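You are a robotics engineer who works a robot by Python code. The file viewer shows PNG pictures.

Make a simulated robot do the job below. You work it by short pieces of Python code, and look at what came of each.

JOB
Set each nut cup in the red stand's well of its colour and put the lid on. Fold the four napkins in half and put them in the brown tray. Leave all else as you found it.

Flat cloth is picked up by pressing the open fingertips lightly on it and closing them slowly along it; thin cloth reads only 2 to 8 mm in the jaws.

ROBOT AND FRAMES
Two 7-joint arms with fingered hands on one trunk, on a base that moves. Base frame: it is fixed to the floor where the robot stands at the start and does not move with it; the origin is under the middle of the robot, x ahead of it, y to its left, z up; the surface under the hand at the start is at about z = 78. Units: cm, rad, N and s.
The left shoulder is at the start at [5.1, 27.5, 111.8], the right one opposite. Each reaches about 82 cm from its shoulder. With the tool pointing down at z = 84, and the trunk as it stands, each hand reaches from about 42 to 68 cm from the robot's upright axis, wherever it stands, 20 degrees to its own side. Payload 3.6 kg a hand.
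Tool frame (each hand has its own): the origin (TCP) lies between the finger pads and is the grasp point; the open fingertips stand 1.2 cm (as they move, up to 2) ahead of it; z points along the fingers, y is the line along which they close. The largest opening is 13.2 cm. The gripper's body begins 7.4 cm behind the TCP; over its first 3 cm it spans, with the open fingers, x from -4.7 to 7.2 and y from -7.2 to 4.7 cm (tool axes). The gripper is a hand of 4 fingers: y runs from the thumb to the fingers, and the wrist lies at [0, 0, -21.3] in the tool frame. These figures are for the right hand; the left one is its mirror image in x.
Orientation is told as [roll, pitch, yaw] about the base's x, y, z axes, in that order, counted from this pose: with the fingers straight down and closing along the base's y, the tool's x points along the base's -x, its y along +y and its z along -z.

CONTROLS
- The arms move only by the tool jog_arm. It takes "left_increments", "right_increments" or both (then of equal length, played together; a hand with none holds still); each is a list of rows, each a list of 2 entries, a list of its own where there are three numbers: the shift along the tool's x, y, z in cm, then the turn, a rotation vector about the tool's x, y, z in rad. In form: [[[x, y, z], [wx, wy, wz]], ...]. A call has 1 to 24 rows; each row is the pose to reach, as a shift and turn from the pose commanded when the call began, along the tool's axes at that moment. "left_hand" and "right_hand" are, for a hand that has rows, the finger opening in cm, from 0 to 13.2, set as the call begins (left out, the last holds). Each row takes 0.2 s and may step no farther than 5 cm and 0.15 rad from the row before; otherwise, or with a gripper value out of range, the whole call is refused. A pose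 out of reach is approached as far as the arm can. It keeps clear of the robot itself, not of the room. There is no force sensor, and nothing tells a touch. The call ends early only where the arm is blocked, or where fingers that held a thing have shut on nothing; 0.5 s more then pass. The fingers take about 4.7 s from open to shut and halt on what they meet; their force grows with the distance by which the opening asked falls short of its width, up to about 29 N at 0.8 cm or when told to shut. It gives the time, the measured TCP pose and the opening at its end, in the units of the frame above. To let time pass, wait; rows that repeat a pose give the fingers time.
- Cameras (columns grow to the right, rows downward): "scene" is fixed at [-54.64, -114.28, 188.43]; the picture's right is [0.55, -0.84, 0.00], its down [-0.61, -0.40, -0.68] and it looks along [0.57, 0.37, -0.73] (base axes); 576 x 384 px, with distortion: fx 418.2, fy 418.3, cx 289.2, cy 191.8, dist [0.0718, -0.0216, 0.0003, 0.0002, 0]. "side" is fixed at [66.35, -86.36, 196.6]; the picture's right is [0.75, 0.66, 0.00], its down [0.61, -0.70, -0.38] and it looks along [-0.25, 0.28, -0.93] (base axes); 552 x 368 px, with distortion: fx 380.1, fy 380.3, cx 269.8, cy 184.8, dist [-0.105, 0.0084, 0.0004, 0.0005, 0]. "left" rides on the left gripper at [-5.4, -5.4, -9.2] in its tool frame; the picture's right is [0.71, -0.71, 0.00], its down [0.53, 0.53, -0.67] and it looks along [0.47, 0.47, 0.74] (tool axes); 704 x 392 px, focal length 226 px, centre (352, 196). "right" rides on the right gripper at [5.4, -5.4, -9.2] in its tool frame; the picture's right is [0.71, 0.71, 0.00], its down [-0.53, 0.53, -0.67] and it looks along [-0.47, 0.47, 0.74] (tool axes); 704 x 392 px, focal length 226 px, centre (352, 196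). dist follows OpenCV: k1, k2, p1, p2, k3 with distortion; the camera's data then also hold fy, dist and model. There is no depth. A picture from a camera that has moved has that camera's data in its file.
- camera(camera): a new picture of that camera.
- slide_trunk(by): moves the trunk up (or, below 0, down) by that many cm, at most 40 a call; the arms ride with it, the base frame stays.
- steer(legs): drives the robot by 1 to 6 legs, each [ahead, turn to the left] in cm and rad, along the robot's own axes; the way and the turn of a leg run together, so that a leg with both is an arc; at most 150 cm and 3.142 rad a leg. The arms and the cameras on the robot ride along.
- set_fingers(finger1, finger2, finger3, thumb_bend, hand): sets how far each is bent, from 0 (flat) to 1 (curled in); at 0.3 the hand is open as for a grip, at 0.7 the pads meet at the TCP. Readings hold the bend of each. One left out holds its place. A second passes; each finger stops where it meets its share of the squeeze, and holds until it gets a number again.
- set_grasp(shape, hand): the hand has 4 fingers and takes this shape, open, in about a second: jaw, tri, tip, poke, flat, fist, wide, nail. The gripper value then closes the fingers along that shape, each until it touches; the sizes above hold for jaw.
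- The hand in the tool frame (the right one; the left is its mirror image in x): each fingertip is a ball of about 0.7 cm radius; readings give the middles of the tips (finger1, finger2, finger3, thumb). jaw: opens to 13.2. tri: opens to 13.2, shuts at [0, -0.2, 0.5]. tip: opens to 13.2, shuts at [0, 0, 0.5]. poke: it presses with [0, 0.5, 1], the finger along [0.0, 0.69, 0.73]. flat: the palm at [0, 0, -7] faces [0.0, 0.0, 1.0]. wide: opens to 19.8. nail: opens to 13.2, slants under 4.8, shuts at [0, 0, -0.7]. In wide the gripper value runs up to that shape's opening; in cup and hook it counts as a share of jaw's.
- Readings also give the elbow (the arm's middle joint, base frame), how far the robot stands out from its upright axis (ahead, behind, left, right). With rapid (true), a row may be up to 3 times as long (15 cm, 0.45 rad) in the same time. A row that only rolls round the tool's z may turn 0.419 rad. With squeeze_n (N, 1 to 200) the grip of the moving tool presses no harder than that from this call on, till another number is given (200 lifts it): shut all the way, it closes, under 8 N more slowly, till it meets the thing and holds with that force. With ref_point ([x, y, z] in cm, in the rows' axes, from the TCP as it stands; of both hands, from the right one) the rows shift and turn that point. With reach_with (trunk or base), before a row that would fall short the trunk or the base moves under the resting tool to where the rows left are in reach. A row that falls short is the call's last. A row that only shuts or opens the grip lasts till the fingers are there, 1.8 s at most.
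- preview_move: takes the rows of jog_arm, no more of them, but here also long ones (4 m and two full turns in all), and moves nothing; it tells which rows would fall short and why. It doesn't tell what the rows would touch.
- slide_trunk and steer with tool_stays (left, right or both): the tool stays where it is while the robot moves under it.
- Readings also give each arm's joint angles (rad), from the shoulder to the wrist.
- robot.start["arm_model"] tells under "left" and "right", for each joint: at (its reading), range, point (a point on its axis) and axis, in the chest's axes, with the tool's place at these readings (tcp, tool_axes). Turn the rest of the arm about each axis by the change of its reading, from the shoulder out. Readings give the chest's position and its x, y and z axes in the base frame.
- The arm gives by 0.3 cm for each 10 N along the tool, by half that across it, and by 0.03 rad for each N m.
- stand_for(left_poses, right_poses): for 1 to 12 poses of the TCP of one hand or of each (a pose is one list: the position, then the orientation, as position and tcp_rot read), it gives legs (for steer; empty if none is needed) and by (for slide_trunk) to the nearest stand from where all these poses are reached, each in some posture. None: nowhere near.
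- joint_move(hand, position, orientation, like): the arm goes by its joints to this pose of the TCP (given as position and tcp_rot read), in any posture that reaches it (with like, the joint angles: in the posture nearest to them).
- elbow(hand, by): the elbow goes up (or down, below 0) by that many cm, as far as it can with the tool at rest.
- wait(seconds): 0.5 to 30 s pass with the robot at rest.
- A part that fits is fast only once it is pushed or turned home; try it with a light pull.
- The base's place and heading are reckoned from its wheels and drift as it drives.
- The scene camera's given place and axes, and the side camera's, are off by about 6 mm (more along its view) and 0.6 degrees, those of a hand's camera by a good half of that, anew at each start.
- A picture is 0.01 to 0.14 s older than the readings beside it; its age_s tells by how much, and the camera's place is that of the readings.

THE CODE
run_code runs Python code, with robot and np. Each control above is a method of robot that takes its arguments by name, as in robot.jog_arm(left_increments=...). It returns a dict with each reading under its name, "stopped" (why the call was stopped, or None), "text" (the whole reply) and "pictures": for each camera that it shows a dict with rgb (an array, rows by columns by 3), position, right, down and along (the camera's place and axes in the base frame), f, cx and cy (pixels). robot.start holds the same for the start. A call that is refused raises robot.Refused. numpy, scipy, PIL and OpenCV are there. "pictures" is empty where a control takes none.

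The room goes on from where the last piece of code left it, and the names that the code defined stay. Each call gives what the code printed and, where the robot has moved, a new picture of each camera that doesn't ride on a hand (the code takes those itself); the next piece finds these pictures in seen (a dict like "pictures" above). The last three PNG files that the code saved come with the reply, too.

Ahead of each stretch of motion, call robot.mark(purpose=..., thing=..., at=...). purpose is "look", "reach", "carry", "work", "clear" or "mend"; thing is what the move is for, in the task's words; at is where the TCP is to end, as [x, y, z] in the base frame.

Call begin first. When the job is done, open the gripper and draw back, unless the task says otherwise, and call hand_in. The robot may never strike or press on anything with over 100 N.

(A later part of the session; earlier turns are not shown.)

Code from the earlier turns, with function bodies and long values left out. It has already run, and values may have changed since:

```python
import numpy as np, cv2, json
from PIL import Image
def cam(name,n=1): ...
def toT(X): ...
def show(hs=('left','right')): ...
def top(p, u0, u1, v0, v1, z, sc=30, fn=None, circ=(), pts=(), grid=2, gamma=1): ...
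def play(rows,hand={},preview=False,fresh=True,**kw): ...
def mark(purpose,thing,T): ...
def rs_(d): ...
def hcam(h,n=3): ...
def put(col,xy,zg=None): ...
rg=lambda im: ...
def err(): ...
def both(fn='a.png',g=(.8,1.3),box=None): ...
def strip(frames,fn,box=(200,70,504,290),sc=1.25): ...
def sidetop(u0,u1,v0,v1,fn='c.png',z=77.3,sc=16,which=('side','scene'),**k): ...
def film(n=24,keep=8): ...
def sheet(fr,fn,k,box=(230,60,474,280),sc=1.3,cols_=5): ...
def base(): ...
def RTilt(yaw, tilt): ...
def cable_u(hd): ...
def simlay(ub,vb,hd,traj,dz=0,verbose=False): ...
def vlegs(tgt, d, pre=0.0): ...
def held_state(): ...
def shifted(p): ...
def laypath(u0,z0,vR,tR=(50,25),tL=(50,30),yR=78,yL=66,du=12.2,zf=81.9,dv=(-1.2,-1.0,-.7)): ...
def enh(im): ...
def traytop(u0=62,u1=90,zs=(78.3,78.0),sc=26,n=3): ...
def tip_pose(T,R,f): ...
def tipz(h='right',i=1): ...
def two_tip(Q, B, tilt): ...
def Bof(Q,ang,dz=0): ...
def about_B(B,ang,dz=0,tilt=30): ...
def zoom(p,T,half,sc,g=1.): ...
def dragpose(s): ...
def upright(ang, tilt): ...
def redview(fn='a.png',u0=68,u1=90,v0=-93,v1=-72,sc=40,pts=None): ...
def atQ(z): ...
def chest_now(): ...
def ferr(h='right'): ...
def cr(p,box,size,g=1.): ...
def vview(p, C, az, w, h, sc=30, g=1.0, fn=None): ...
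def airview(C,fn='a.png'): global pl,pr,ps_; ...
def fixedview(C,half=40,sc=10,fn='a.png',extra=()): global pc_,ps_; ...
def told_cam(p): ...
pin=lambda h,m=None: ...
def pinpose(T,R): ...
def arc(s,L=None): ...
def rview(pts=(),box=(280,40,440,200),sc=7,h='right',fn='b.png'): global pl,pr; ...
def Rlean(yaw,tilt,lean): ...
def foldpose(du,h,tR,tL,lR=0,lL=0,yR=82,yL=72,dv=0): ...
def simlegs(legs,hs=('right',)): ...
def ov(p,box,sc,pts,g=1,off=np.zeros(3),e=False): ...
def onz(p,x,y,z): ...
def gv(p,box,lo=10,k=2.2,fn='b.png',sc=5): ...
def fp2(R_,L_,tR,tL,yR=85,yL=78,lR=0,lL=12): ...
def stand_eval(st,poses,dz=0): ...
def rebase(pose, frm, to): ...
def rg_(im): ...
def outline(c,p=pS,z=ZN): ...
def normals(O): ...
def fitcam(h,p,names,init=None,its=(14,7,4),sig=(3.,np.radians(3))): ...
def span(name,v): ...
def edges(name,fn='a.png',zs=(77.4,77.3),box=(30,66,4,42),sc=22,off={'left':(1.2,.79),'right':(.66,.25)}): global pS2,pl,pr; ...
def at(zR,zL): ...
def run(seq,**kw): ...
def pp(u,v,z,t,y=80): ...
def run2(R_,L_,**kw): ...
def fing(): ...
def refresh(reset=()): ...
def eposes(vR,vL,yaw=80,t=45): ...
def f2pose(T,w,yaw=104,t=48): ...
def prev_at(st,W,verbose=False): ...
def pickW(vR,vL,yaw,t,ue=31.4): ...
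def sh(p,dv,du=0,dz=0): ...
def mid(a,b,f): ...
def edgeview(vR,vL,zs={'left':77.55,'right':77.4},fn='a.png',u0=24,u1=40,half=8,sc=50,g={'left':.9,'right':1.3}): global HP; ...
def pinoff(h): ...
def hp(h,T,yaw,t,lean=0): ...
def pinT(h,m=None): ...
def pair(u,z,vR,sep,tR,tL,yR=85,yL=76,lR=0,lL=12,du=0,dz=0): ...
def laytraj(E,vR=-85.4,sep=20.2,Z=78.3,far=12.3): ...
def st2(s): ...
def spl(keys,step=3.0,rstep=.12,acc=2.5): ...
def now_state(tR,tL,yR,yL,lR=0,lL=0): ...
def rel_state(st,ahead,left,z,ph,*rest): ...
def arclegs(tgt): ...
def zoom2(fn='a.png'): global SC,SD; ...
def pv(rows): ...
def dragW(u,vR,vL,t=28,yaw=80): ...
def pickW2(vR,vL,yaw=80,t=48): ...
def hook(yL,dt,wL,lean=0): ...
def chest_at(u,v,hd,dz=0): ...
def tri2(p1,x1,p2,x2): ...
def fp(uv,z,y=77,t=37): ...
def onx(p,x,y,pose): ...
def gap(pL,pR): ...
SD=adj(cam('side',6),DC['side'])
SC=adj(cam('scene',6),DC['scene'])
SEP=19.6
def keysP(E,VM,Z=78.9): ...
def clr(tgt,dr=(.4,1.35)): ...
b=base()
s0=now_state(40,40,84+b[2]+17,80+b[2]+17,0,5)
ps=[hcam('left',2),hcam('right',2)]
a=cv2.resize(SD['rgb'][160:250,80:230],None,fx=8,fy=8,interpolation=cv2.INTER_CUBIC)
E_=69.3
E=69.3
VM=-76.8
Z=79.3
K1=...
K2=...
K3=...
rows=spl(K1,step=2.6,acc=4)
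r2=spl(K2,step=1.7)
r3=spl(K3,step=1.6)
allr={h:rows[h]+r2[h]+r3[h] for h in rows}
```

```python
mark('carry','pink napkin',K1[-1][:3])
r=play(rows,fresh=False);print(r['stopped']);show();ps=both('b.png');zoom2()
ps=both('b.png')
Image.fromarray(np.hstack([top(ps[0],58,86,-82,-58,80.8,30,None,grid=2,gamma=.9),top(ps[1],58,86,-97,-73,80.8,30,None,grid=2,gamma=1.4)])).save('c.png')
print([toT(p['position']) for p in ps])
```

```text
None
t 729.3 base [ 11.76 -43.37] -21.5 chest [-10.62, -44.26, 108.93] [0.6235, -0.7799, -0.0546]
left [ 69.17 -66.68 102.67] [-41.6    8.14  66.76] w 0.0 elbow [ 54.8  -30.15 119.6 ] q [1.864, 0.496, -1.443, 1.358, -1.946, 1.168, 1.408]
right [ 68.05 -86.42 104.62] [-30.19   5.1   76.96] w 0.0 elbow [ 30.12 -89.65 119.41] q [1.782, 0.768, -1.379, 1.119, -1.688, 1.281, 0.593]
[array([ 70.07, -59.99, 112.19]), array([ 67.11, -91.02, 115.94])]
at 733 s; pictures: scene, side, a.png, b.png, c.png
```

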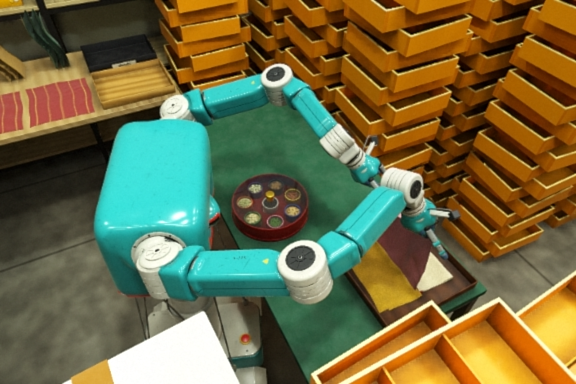

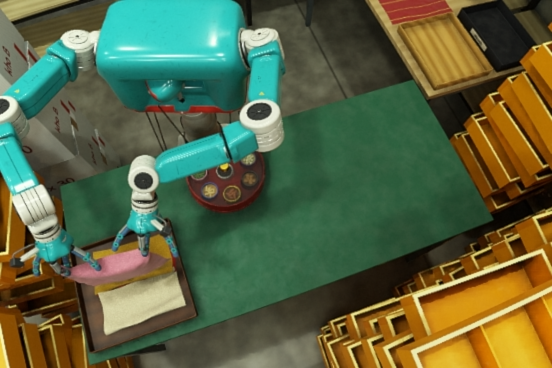

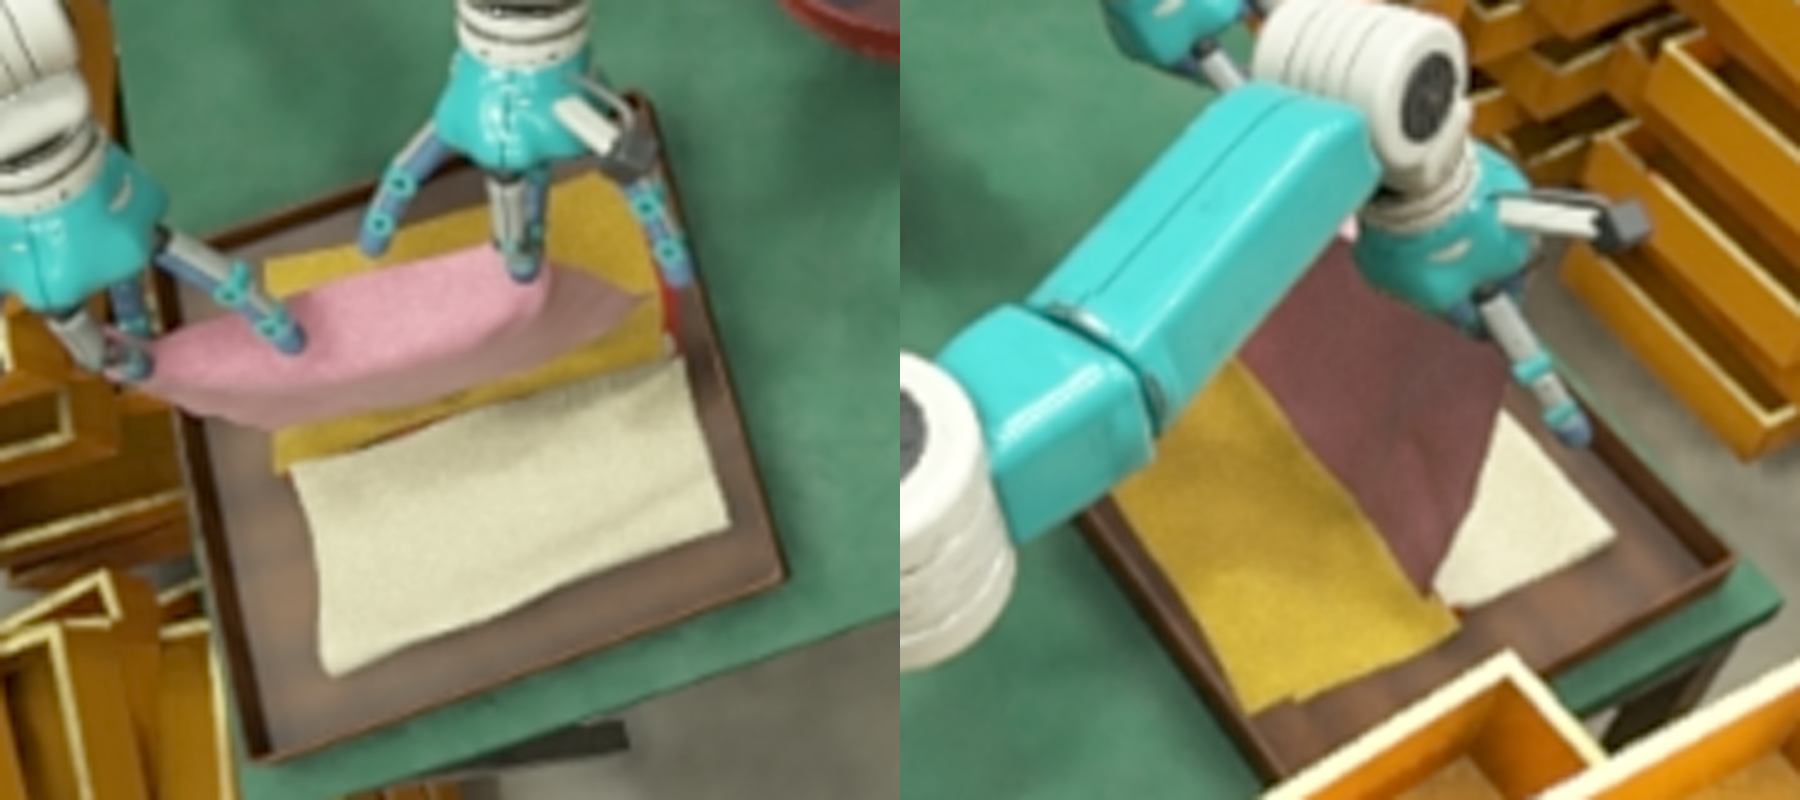

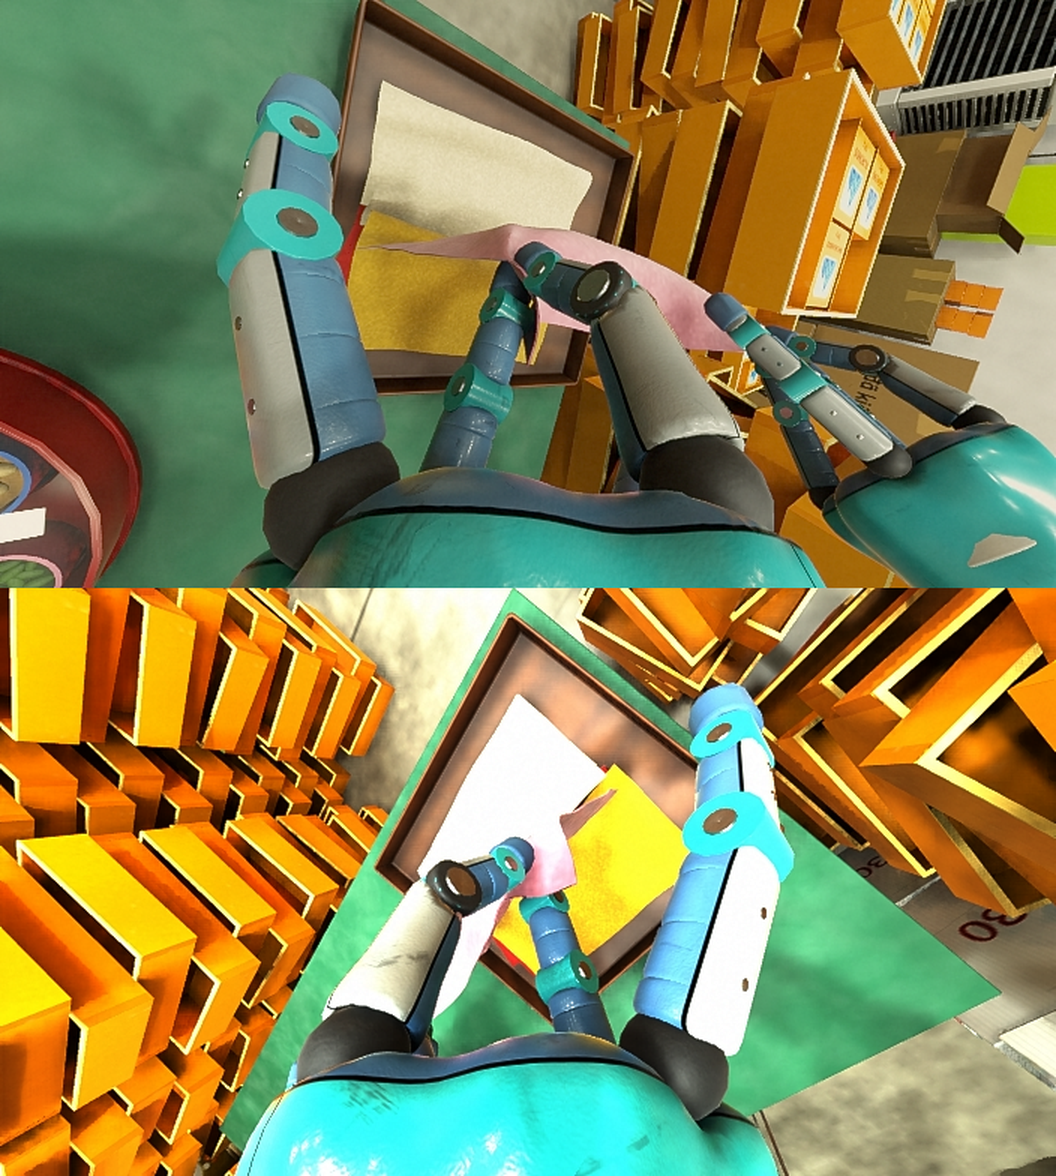

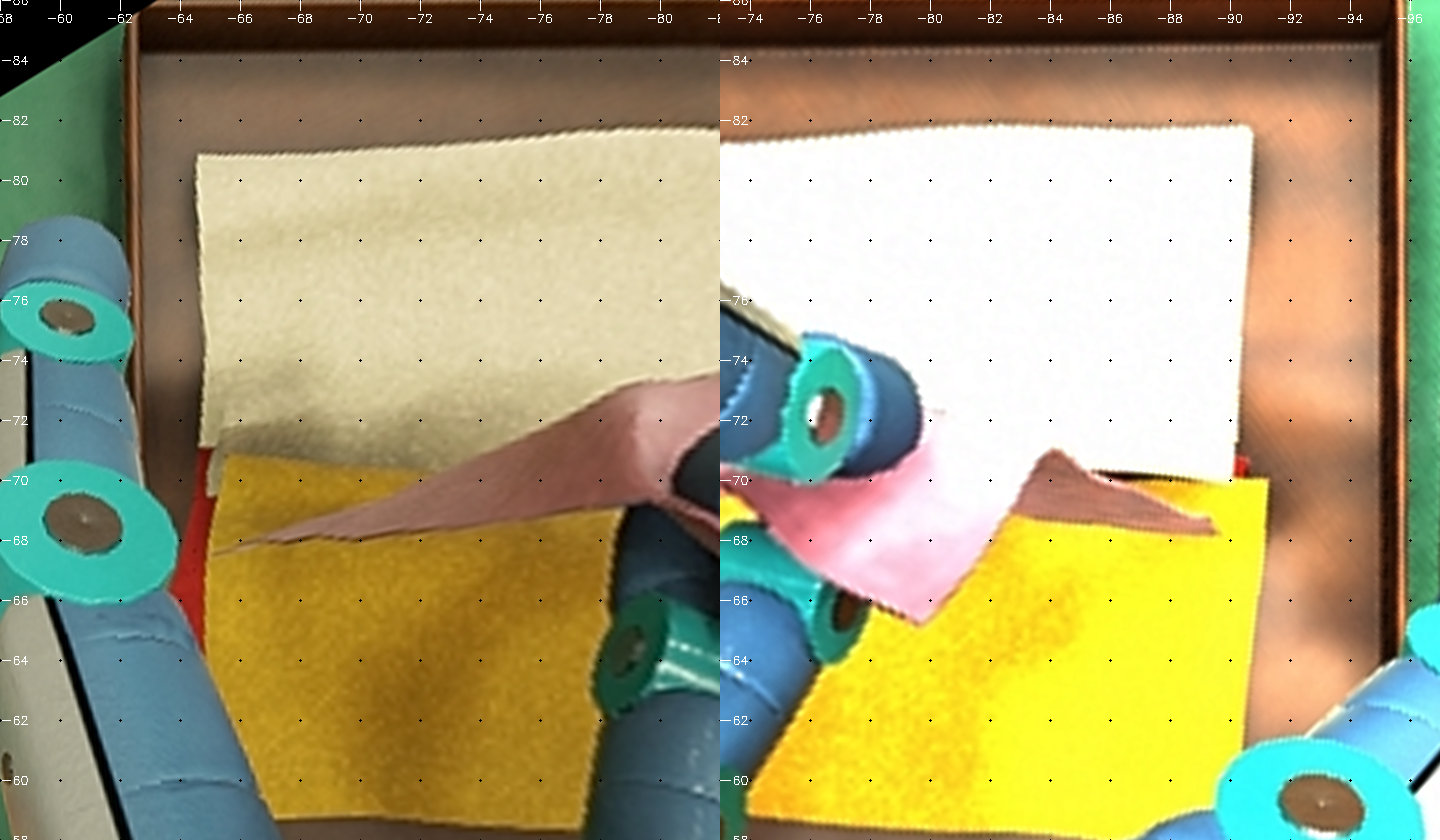

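```python
K2=[K1[-1],[E+.7,VM,Z+23.1,-3.5,SEP,30,41,84,78,-6,11,-1.8],[E+1.8,VM,Z+21.6,-2.5,SEP,32,42,83,77,-6,11,-1.8],[E+4.3,VM,Z+19,-1,SEP,37,44,82,76,-5,11,-1.8],[E+12.5,VM,Z+10.4,0,SEP,55,52,80,75,0,13,-1.8]]
rows=spl(K2,step=1.7);t_=pv(rows);print(t_)
if 'every row' in t_:
    mark('work','pink napkin',K2[-1][:3])
    r=play(rows,fresh=False);print(r['stopped']);show();zoom2()
    ps=both('b.png')
    Image.fromarray(np.hstack([top(ps[0],62,88,-82,-58,79.8,30,None,grid=2,gamma=.9),top(ps[1],62,88,-97,-73,79.5,30,None,grid=2,gamma=1.4)])).save('c.png')
```

```text
every row is in reach
None
t 738.9 base [ 11.76 -43.37] -21.5 chest [-10.6, -44.27, 108.93] [0.6233, -0.78, -0.0547]
left [ 81.25 -66.68  88.35] [-52.71   7.85  64.87] w 0.0 elbow [ 55.18 -32.23 108.59] q [1.573, 0.339, -1.578, 0.935, -2.32, 0.735, 1.405]
right [ 81.23 -86.53  90.08] [-55.     0.    79.88] w 0.0 elbow [ 35.34 -82.45 106.89] q [1.489, 0.382, -1.391, 0.545, -1.939, 0.504, 0.522]
at 741 s; pictures: scene, side, a.png, b.png, c.png
```

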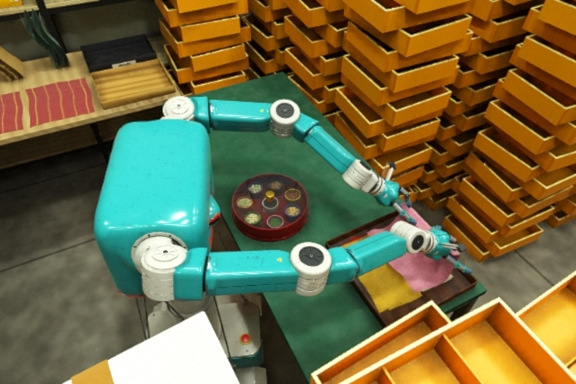

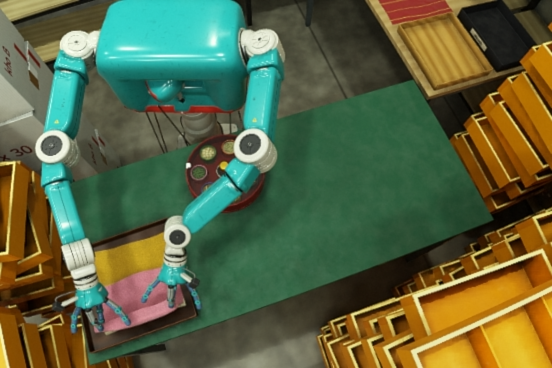

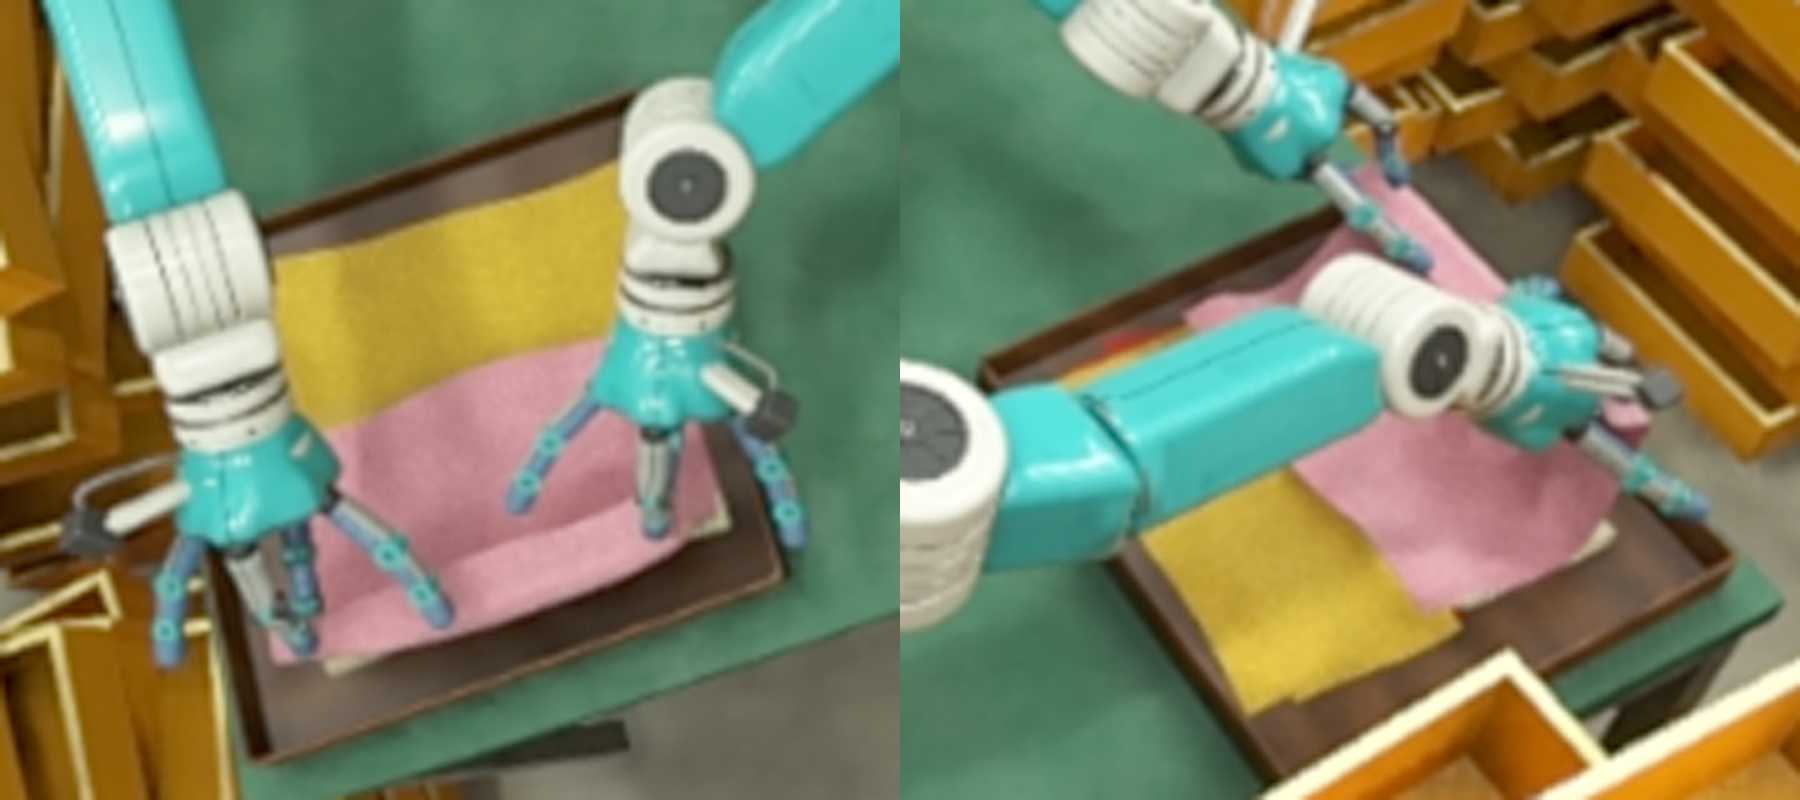

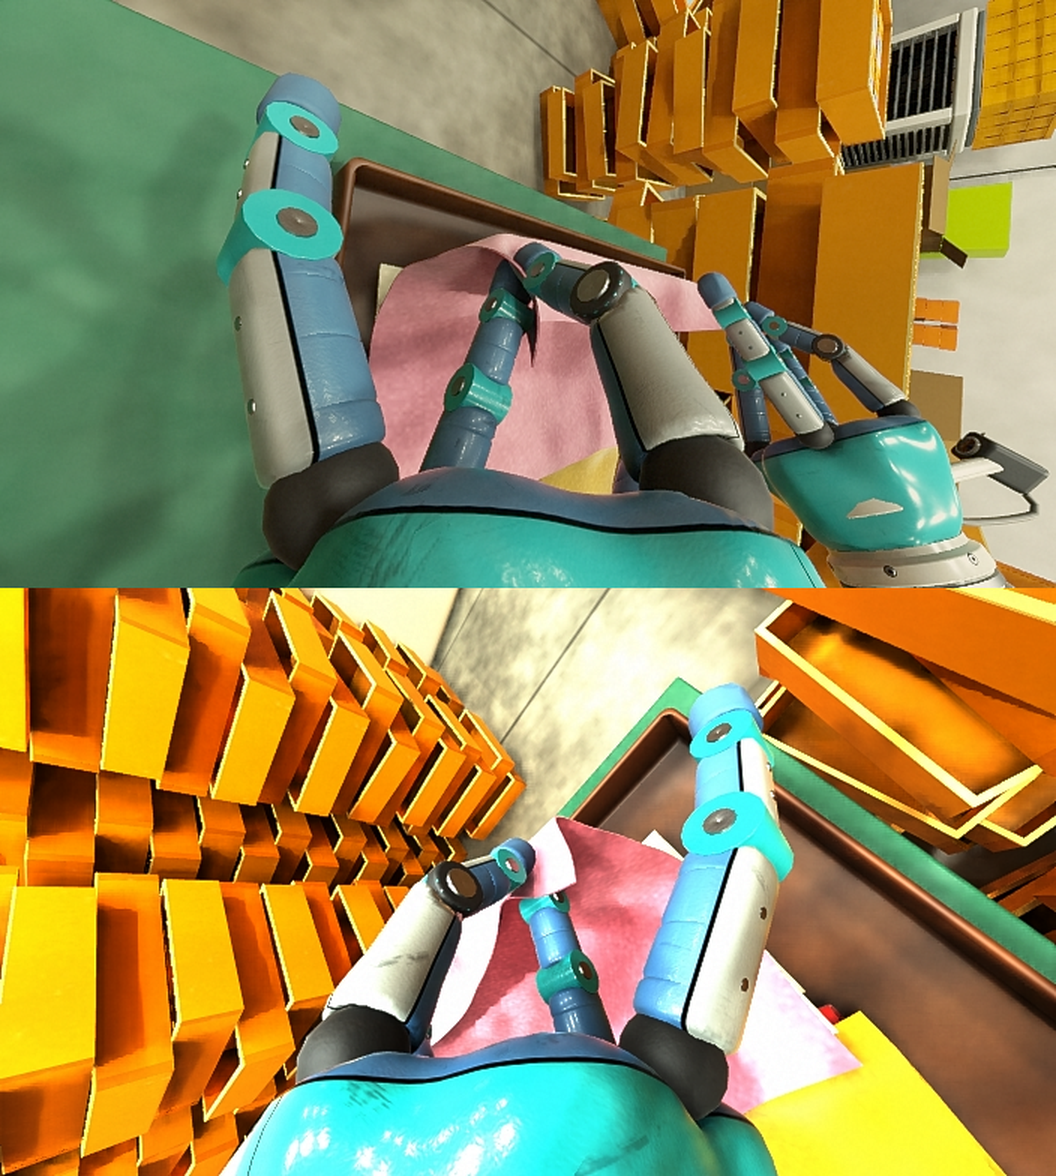

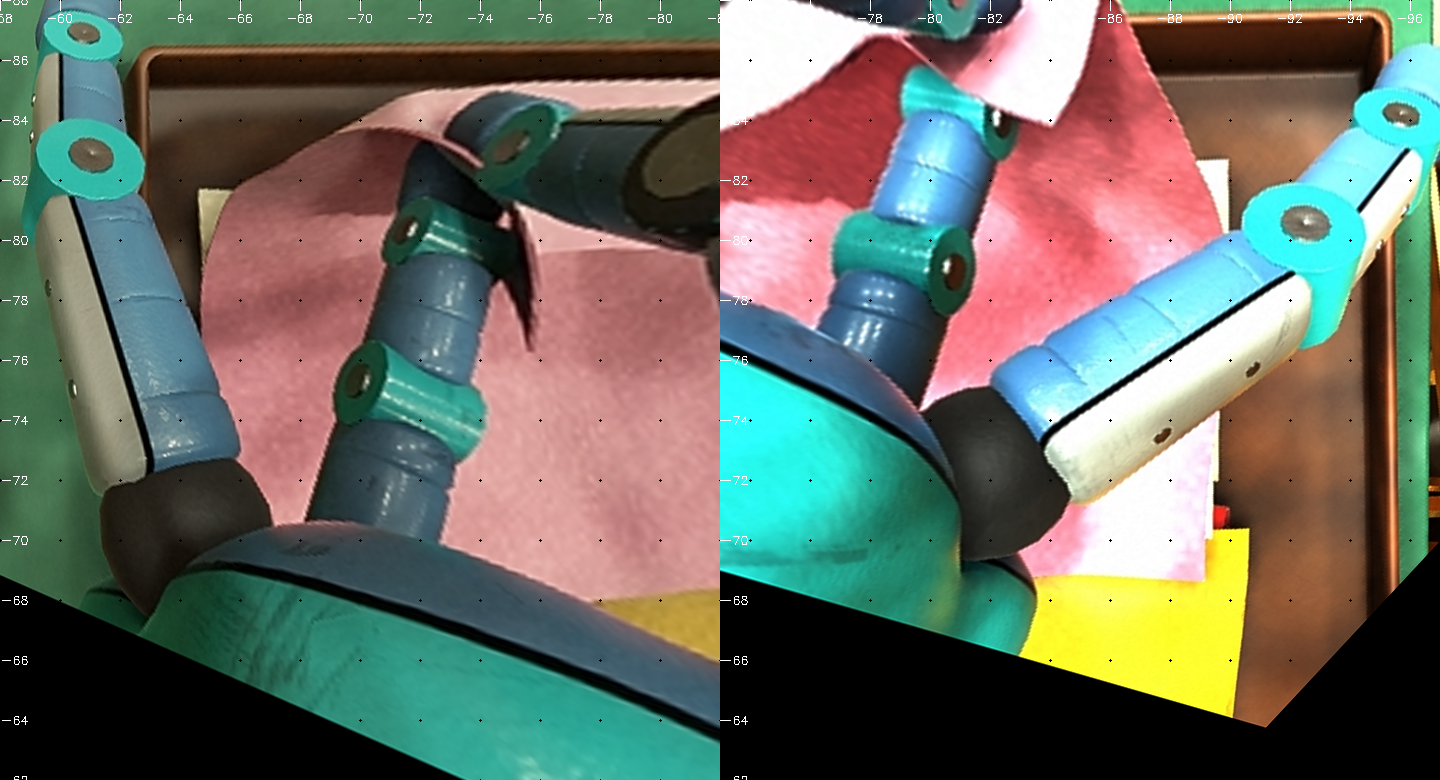

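```python
Image.fromarray(np.hstack([top(SD,62,90,-95,-57,79.6,22,None,grid=2,gamma=.8),top(SC,62,90,-95,-57,79.6,22,None,grid=2,gamma=.8)])).save('a.png')
```

```text
at 741 s; pictures: a.png
```

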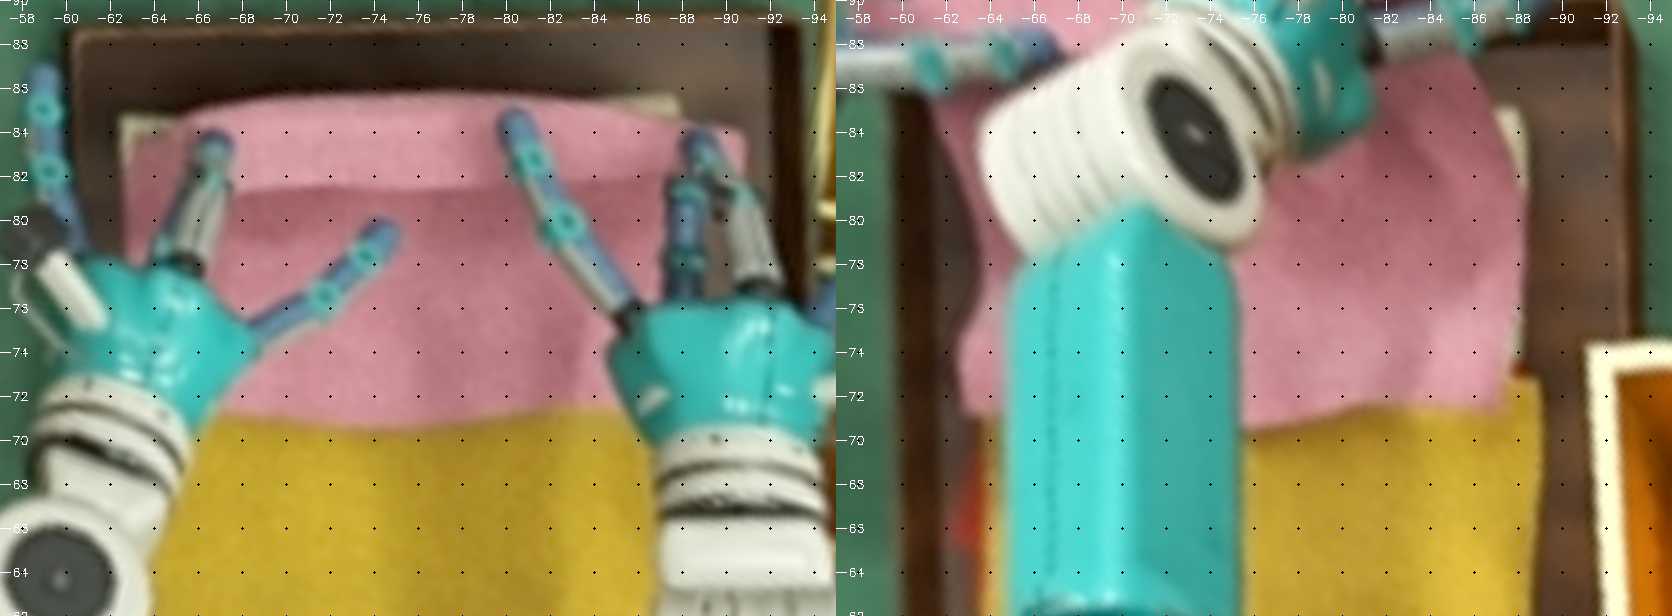

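```python
VM=-77.0
K3=[K2[-1],[78.7,VM,88.2,-2,SEP,48,45,82,76,-2,13,-1.3],[74.6,VM,85.2,-4.2,19.7,40,37,86,78,-4,13,-.5],[71.6,VM,81.7,-5.7,19.8,33,30,88,79,-5,13,.3]]
rows=spl(K3,step=1.6);t_=pv(rows);print(t_)
if 'every row' in t_:
    mark('work','pink napkin',K3[-1][:3])
    r=play(rows,fresh=False);print(r['stopped']);show();zoom2()
    for h in('left','right'): print(h,[tipz(h,i).round(1) for i in range(4)])
    ps=both('b.png')
    Image.fromarray(np.hstack([top(ps[0],62,88,-82,-58,79.8,30,None,grid=2,gamma=.9),top(ps[1],62,88,-97,-73,79.5,30,None,grid=2,gamma=1.6)])).save('c.png')
```

```text
every row is in reach
None
t 745.7 base [ 11.76 -43.37] -21.5 chest [-10.62, -44.27, 108.98] [0.6234, -0.78, -0.0545]
left [ 72.16 -66.84  82.65] [-30.48  11.23  66.99] w 0.0 elbow [ 54.95 -32.62 108.01] q [1.552, 0.319, -1.534, 1.018, -1.913, 0.888, 1.216]
right [ 70.26 -86.77  82.41] [-33.12   4.3   79.59] w 0.0 elbow [ 31.67 -89.31 107.98] q [1.457, 0.628, -1.522, 1.047, -1.913, 0.848, 0.7]
left [array([ 75.3, -60.1,  80.7]), array([ 72.3, -67.1,  81.7]), array([ 69.4, -73.7,  83.8]), array([ 72.7, -67.1,  82.4])]
right [array([ 69.1, -94.3,  82.7]), array([ 70.3, -86.9,  81.3]), array([ 71.8, -79.5,  81.5]), array([ 70.9, -86.9,  82. ])]
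at 748 s; pictures: scene, side, a.png, b.png, c.png
```

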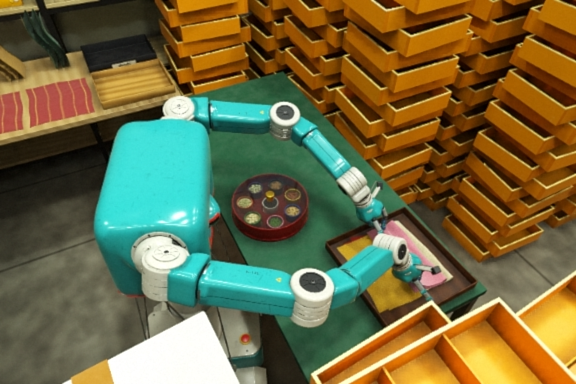

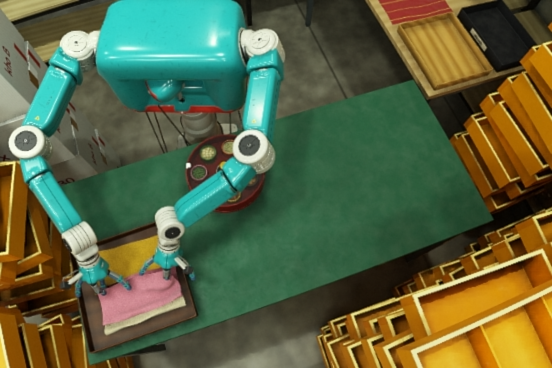

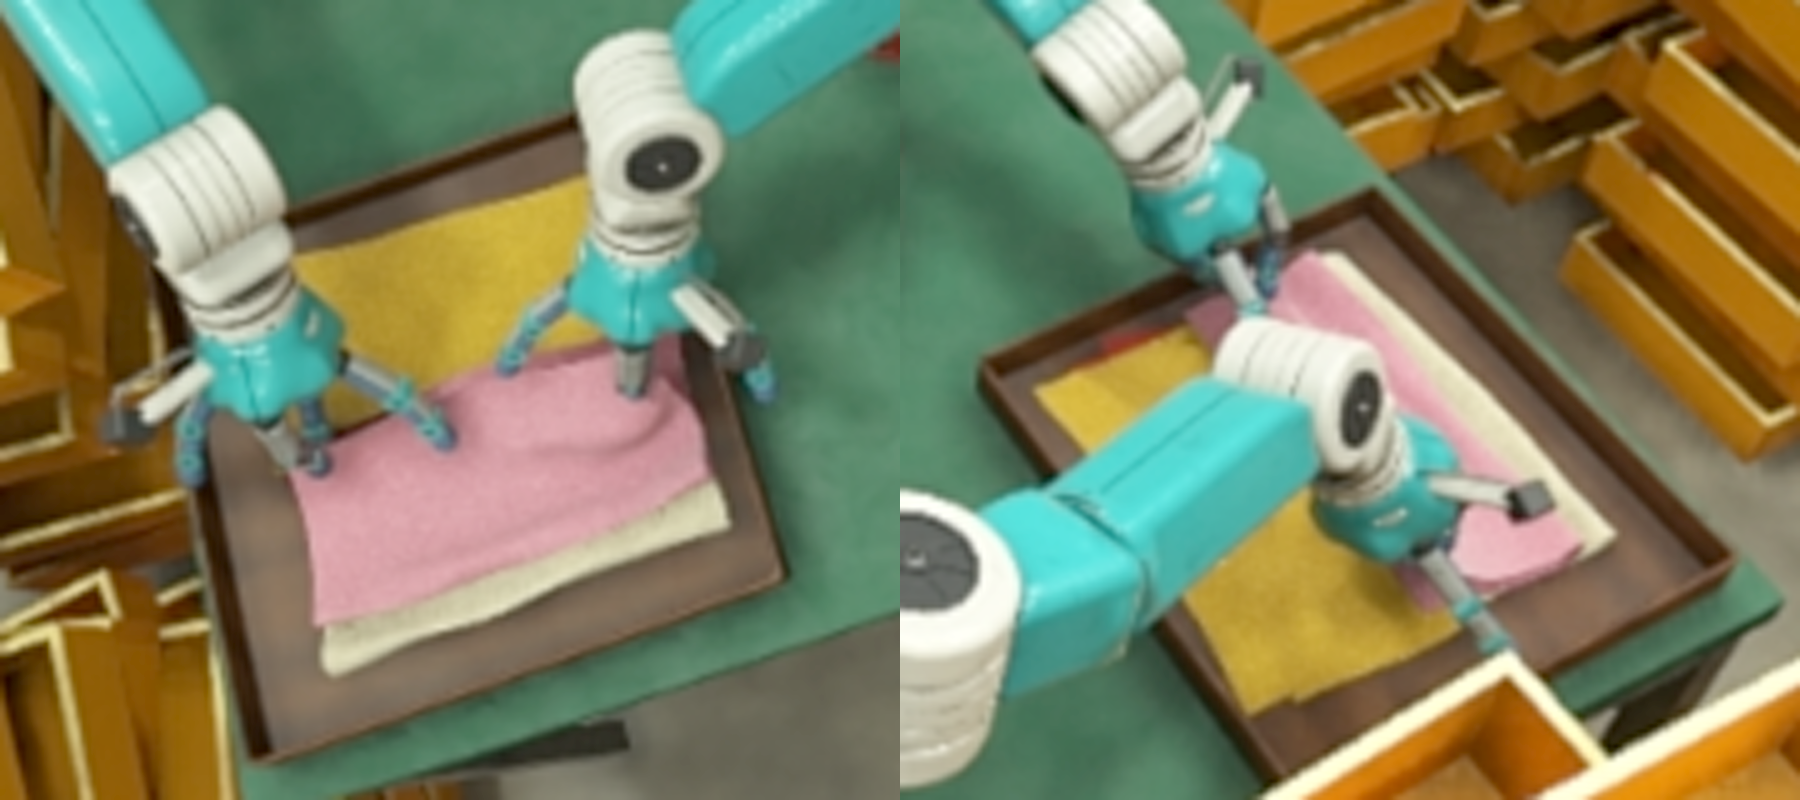

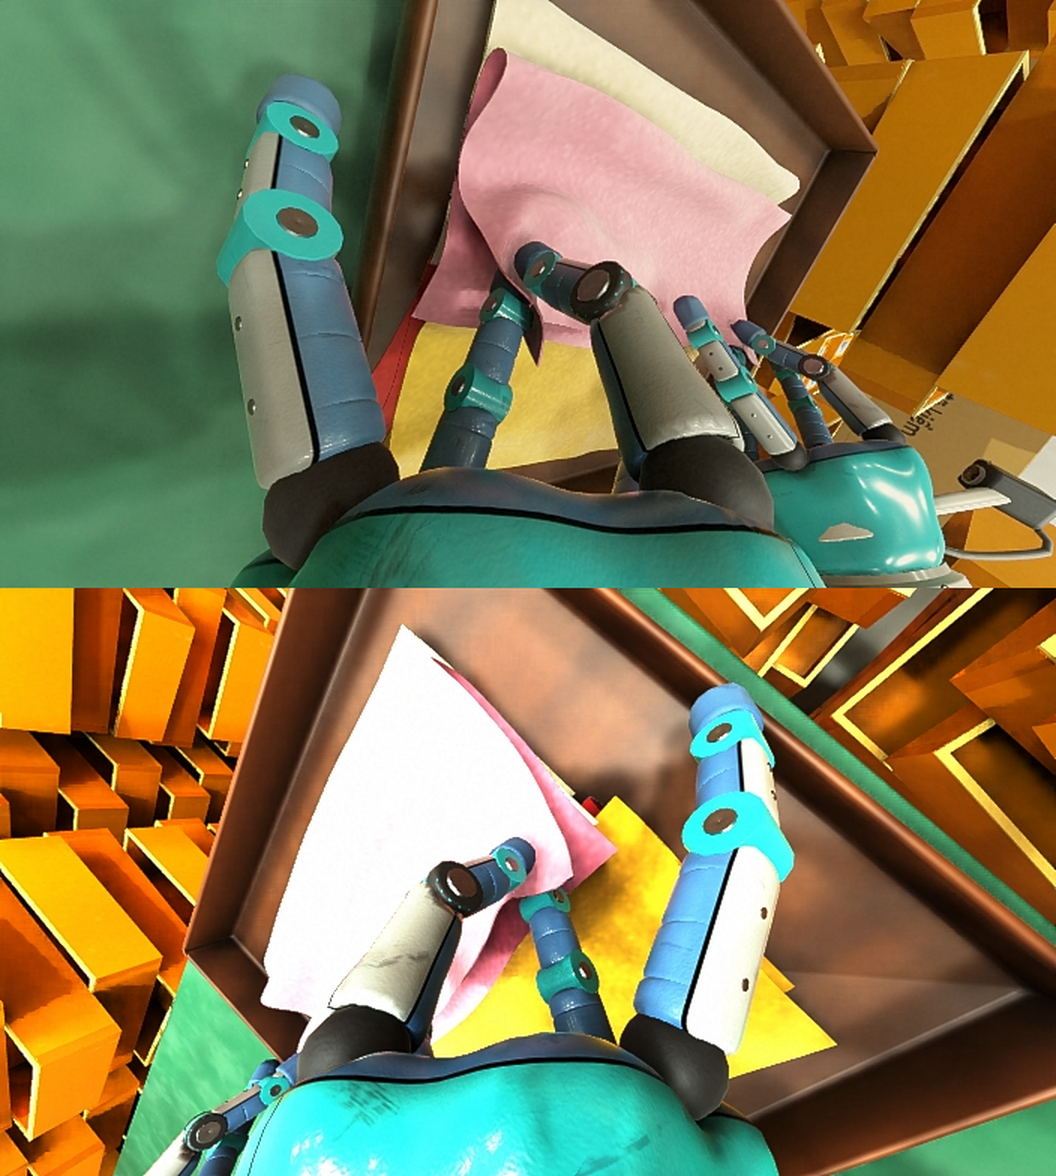

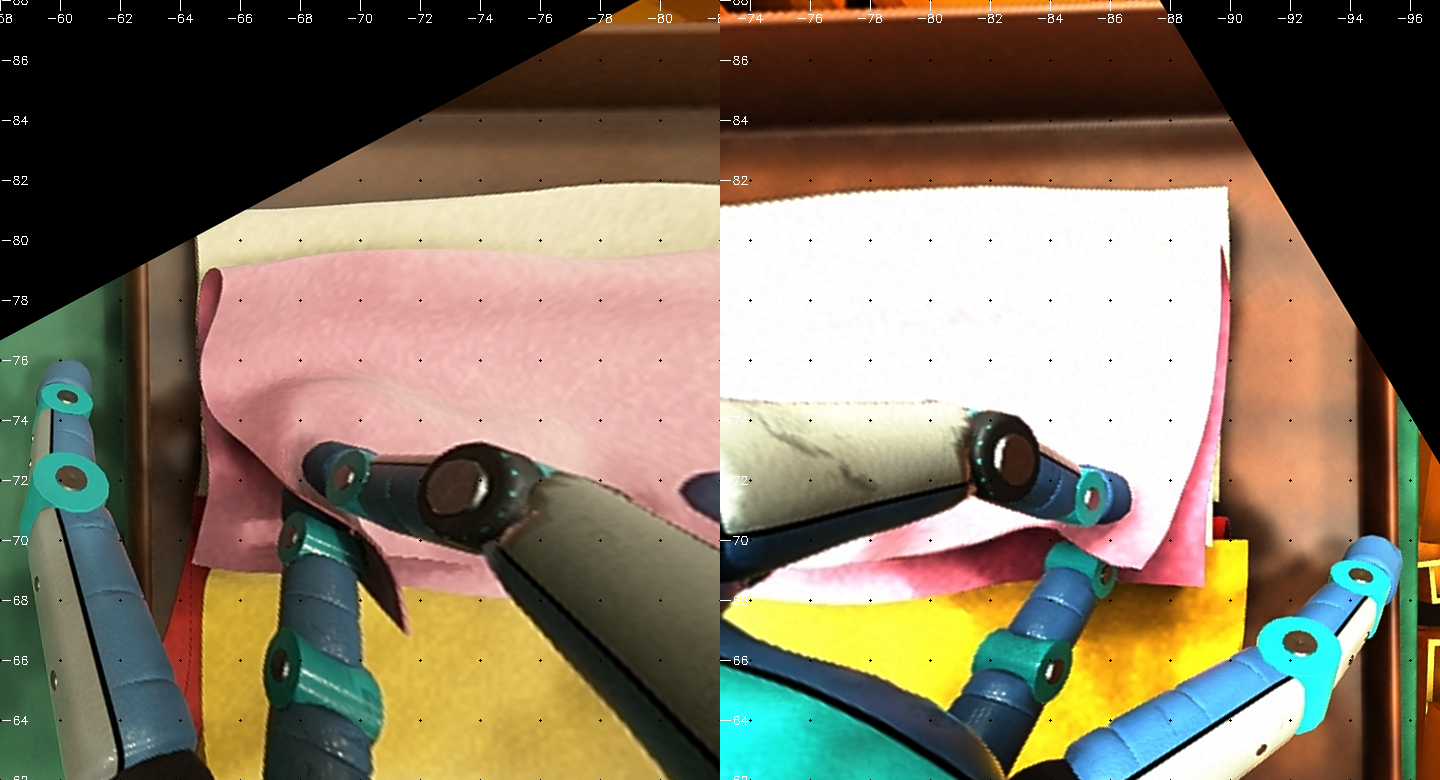

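```python
def stx(uL,zL,uR,zR,tL,tR,yL,yR,lL,lR,lat=19.5,vm=-77.0):
    ph=np.degrees(np.arctan2(-(uL-uR),lat));return [(uL+uR)/2,vm,zR,ph,np.hypot(lat,uL-uR),tR,tL,yR-ph,yL-ph,lR,lL,zL-zR]
K4=[K3[-1],stx(74.4,85.4,73.0,86.0,33,39,73.5,81.5,13,-4),stx(78.2,87.8,77.5,89.2,38,48,74,80.5,13,-2),stx(81.7,87.6,81.2,89.6,41,55,75,80,12,0),stx(83.0,85.9,81.9,88.6,42,56,75,80,12,0)]
K5=[K4[-1],stx(80.3,85.2,78.2,87.5,38,49,74.5,80.5,12,-2),stx(76.9,84.0,73.8,85.0,33,40,74,81.5,13,-4),stx(74.4,82.0,70.9,81.7,30,33,73,82,13,-5)]
r4=spl(K4,step=2.0);r5=spl(K5,step=1.7)
allr={h:r4[h]+r5[h] for h in r4};print(len(allr['left']),pv(allr));print(simlay(*b,{h:allr[h][::2] for h in allr}))
print(min(gap(a,b_) for a,b_ in zip(allr['left'],allr['right'])),max(np.linalg.norm(pinT('left',a)-pinT('right',b_)) for a,b_ in zip(allr['left'],allr['right'])))
```

```text
20 every row is in reach
{'right': (np.float64(0.0), array([1.04, 1.04, 0.97, 0.78, 0.51, 0.56, 0.78, 0.92, 0.99, 1.01]), np.float64(-89.3)), 'left': (np.float64(0.0), array([1.02, 1.02, 0.97, 0.82, 0.57, 0.55, 0.67, 0.77, 0.85, 0.89]), np.float64(-36.4))}
5.7 19.81388402105959
at 751 s; pictures: scene, side
```

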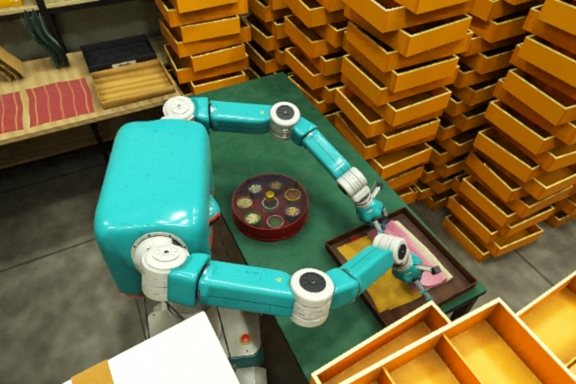

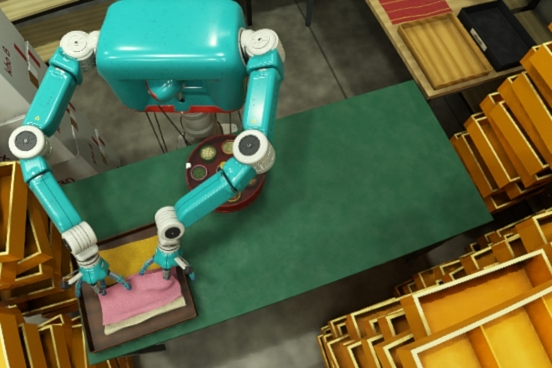

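```python
n_=cam('scene',1);st_=robot.start['pictures']['scene']['rgb']
ims=[cv2.resize(x[280:384,40:280],None,fx=3,fy=3,interpolation=cv2.INTER_CUBIC) for x in (st_,SC['rgb'],seen['scene']['rgb'],n_['rgb'])]
Image.fromarray(np.vstack([np.hstack(ims[:2]),np.hstack(ims[2:])]).astype(np.uint8)).save('a.png')
m_=cam('side',1);st2_=robot.start['pictures']['side']['rgb']
ims=[cv2.resize(x[0:220,0:160],None,fx=3,fy=3,interpolation=cv2.INTER_CUBIC) for x in (st2_,SD['rgb'],m_['rgb'])]
Image.fromarray(np.hstack(ims).astype(np.uint8)).save('b.png')
```

```text
at 754 s; pictures: a.png, b.png
```

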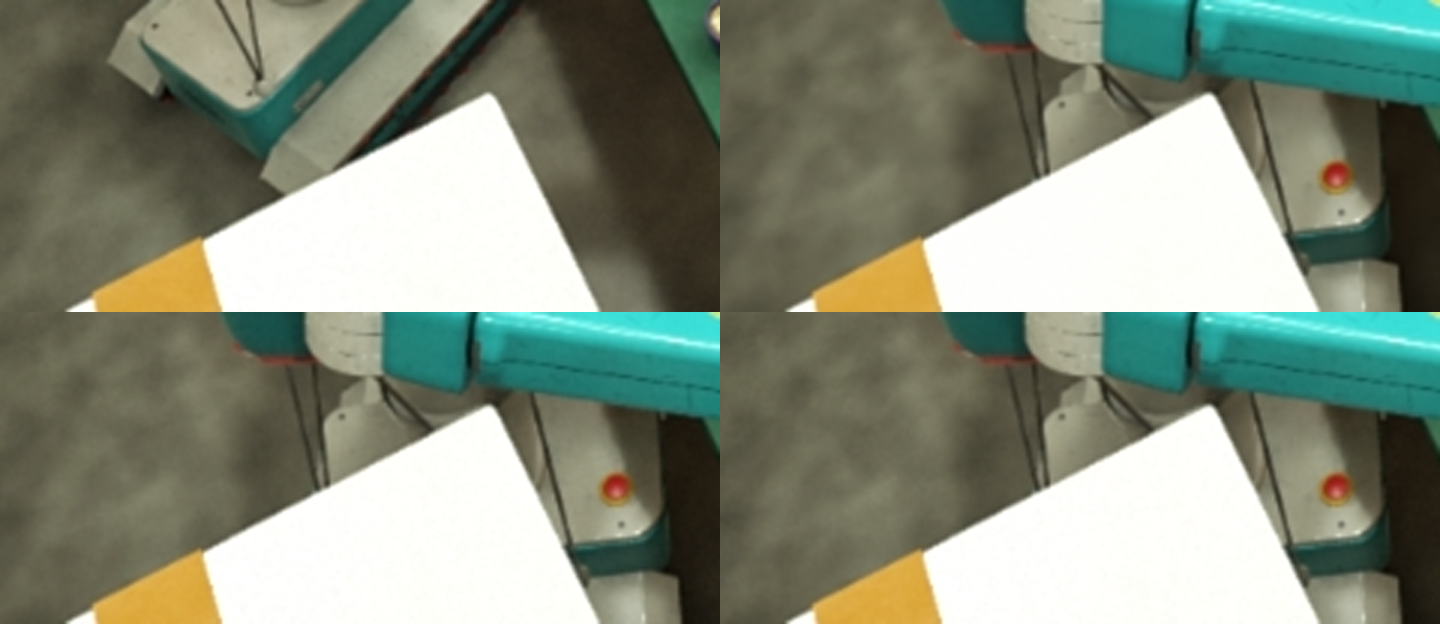

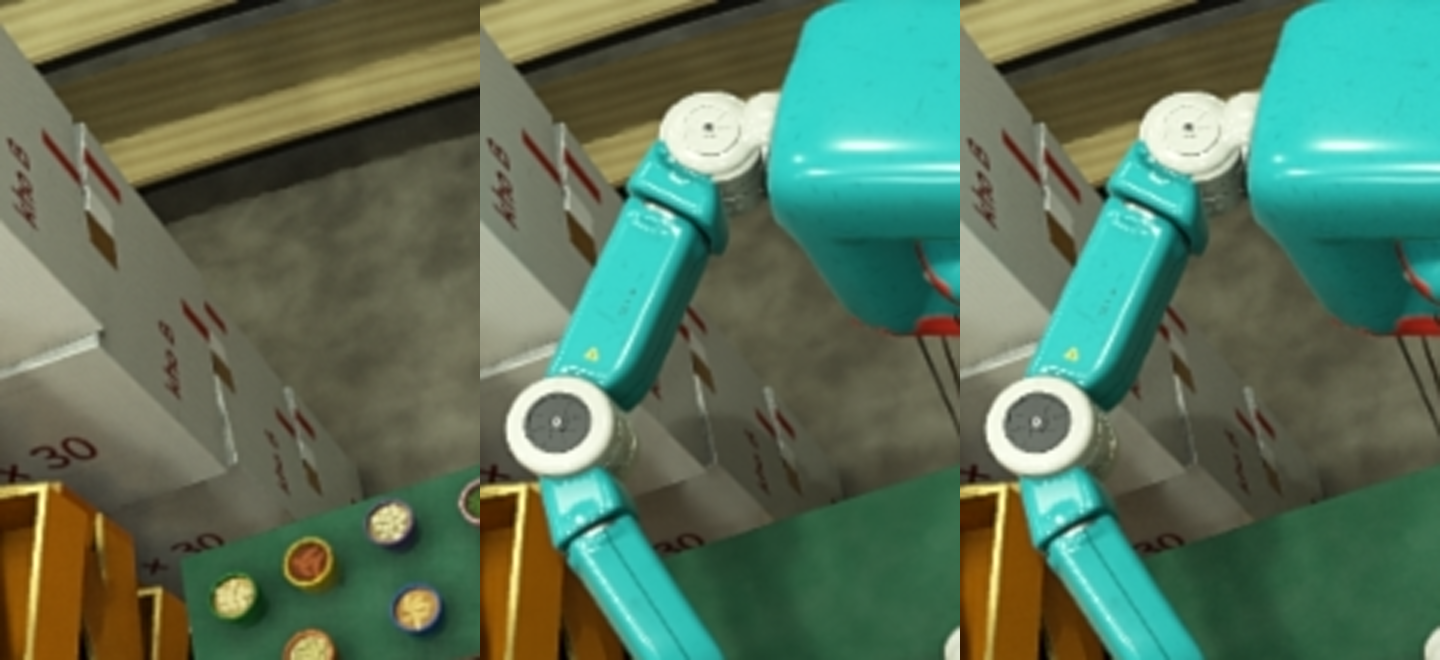

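```python
mark('mend','pink napkin',K5[-1][:3])
r=play(allr,fresh=False);print(r['stopped']);show();zoom2()
for h in('left','right'): print(h,[tipz(h,i).round(1) for i in range(4)])
ps=both('b.png')
Image.fromarray(np.hstack([top(ps[0],62,88,-82,-58,79.8,30,None,grid=2,gamma=.9),top(ps[1],62,88,-97,-73,79.5,30,None,grid=2,gamma=1.6)])).save('c.png')
```

```text
None
t 758.2 base [ 11.76 -43.37] -21.5 chest [-10.62, -44.27, 108.98] [0.6234, -0.78, -0.0544]
left [ 73.96 -66.94  82.6 ] [-30.83  11.    66.7 ] w 0.0 elbow [ 54.54 -33.31 107.3 ] q [1.538, 0.288, -1.503, 0.908, -1.885, 0.878, 1.11]
right [ 70.53 -86.63  82.3 ] [-33.06   4.18  79.13] w 0.0 elbow [ 31.82 -89.02 107.6 ] q [1.447, 0.614, -1.497, 1.028, -1.927, 0.86, 0.695]
left [array([ 77.1, -60.2,  80.7]), array([ 74.1, -67.2,  81.7]), array([ 71.2, -73.8,  83.7]), array([ 74.5, -67.3,  82.3])]
right [array([ 69.3, -94.1,  82.6]), array([ 70.6, -86.8,  81.2]), array([ 72.2, -79.3,  81.4]), array([ 71. , -86.7,  81.9])]
at 761 s; pictures: scene, side, a.png, b.png, c.png
```

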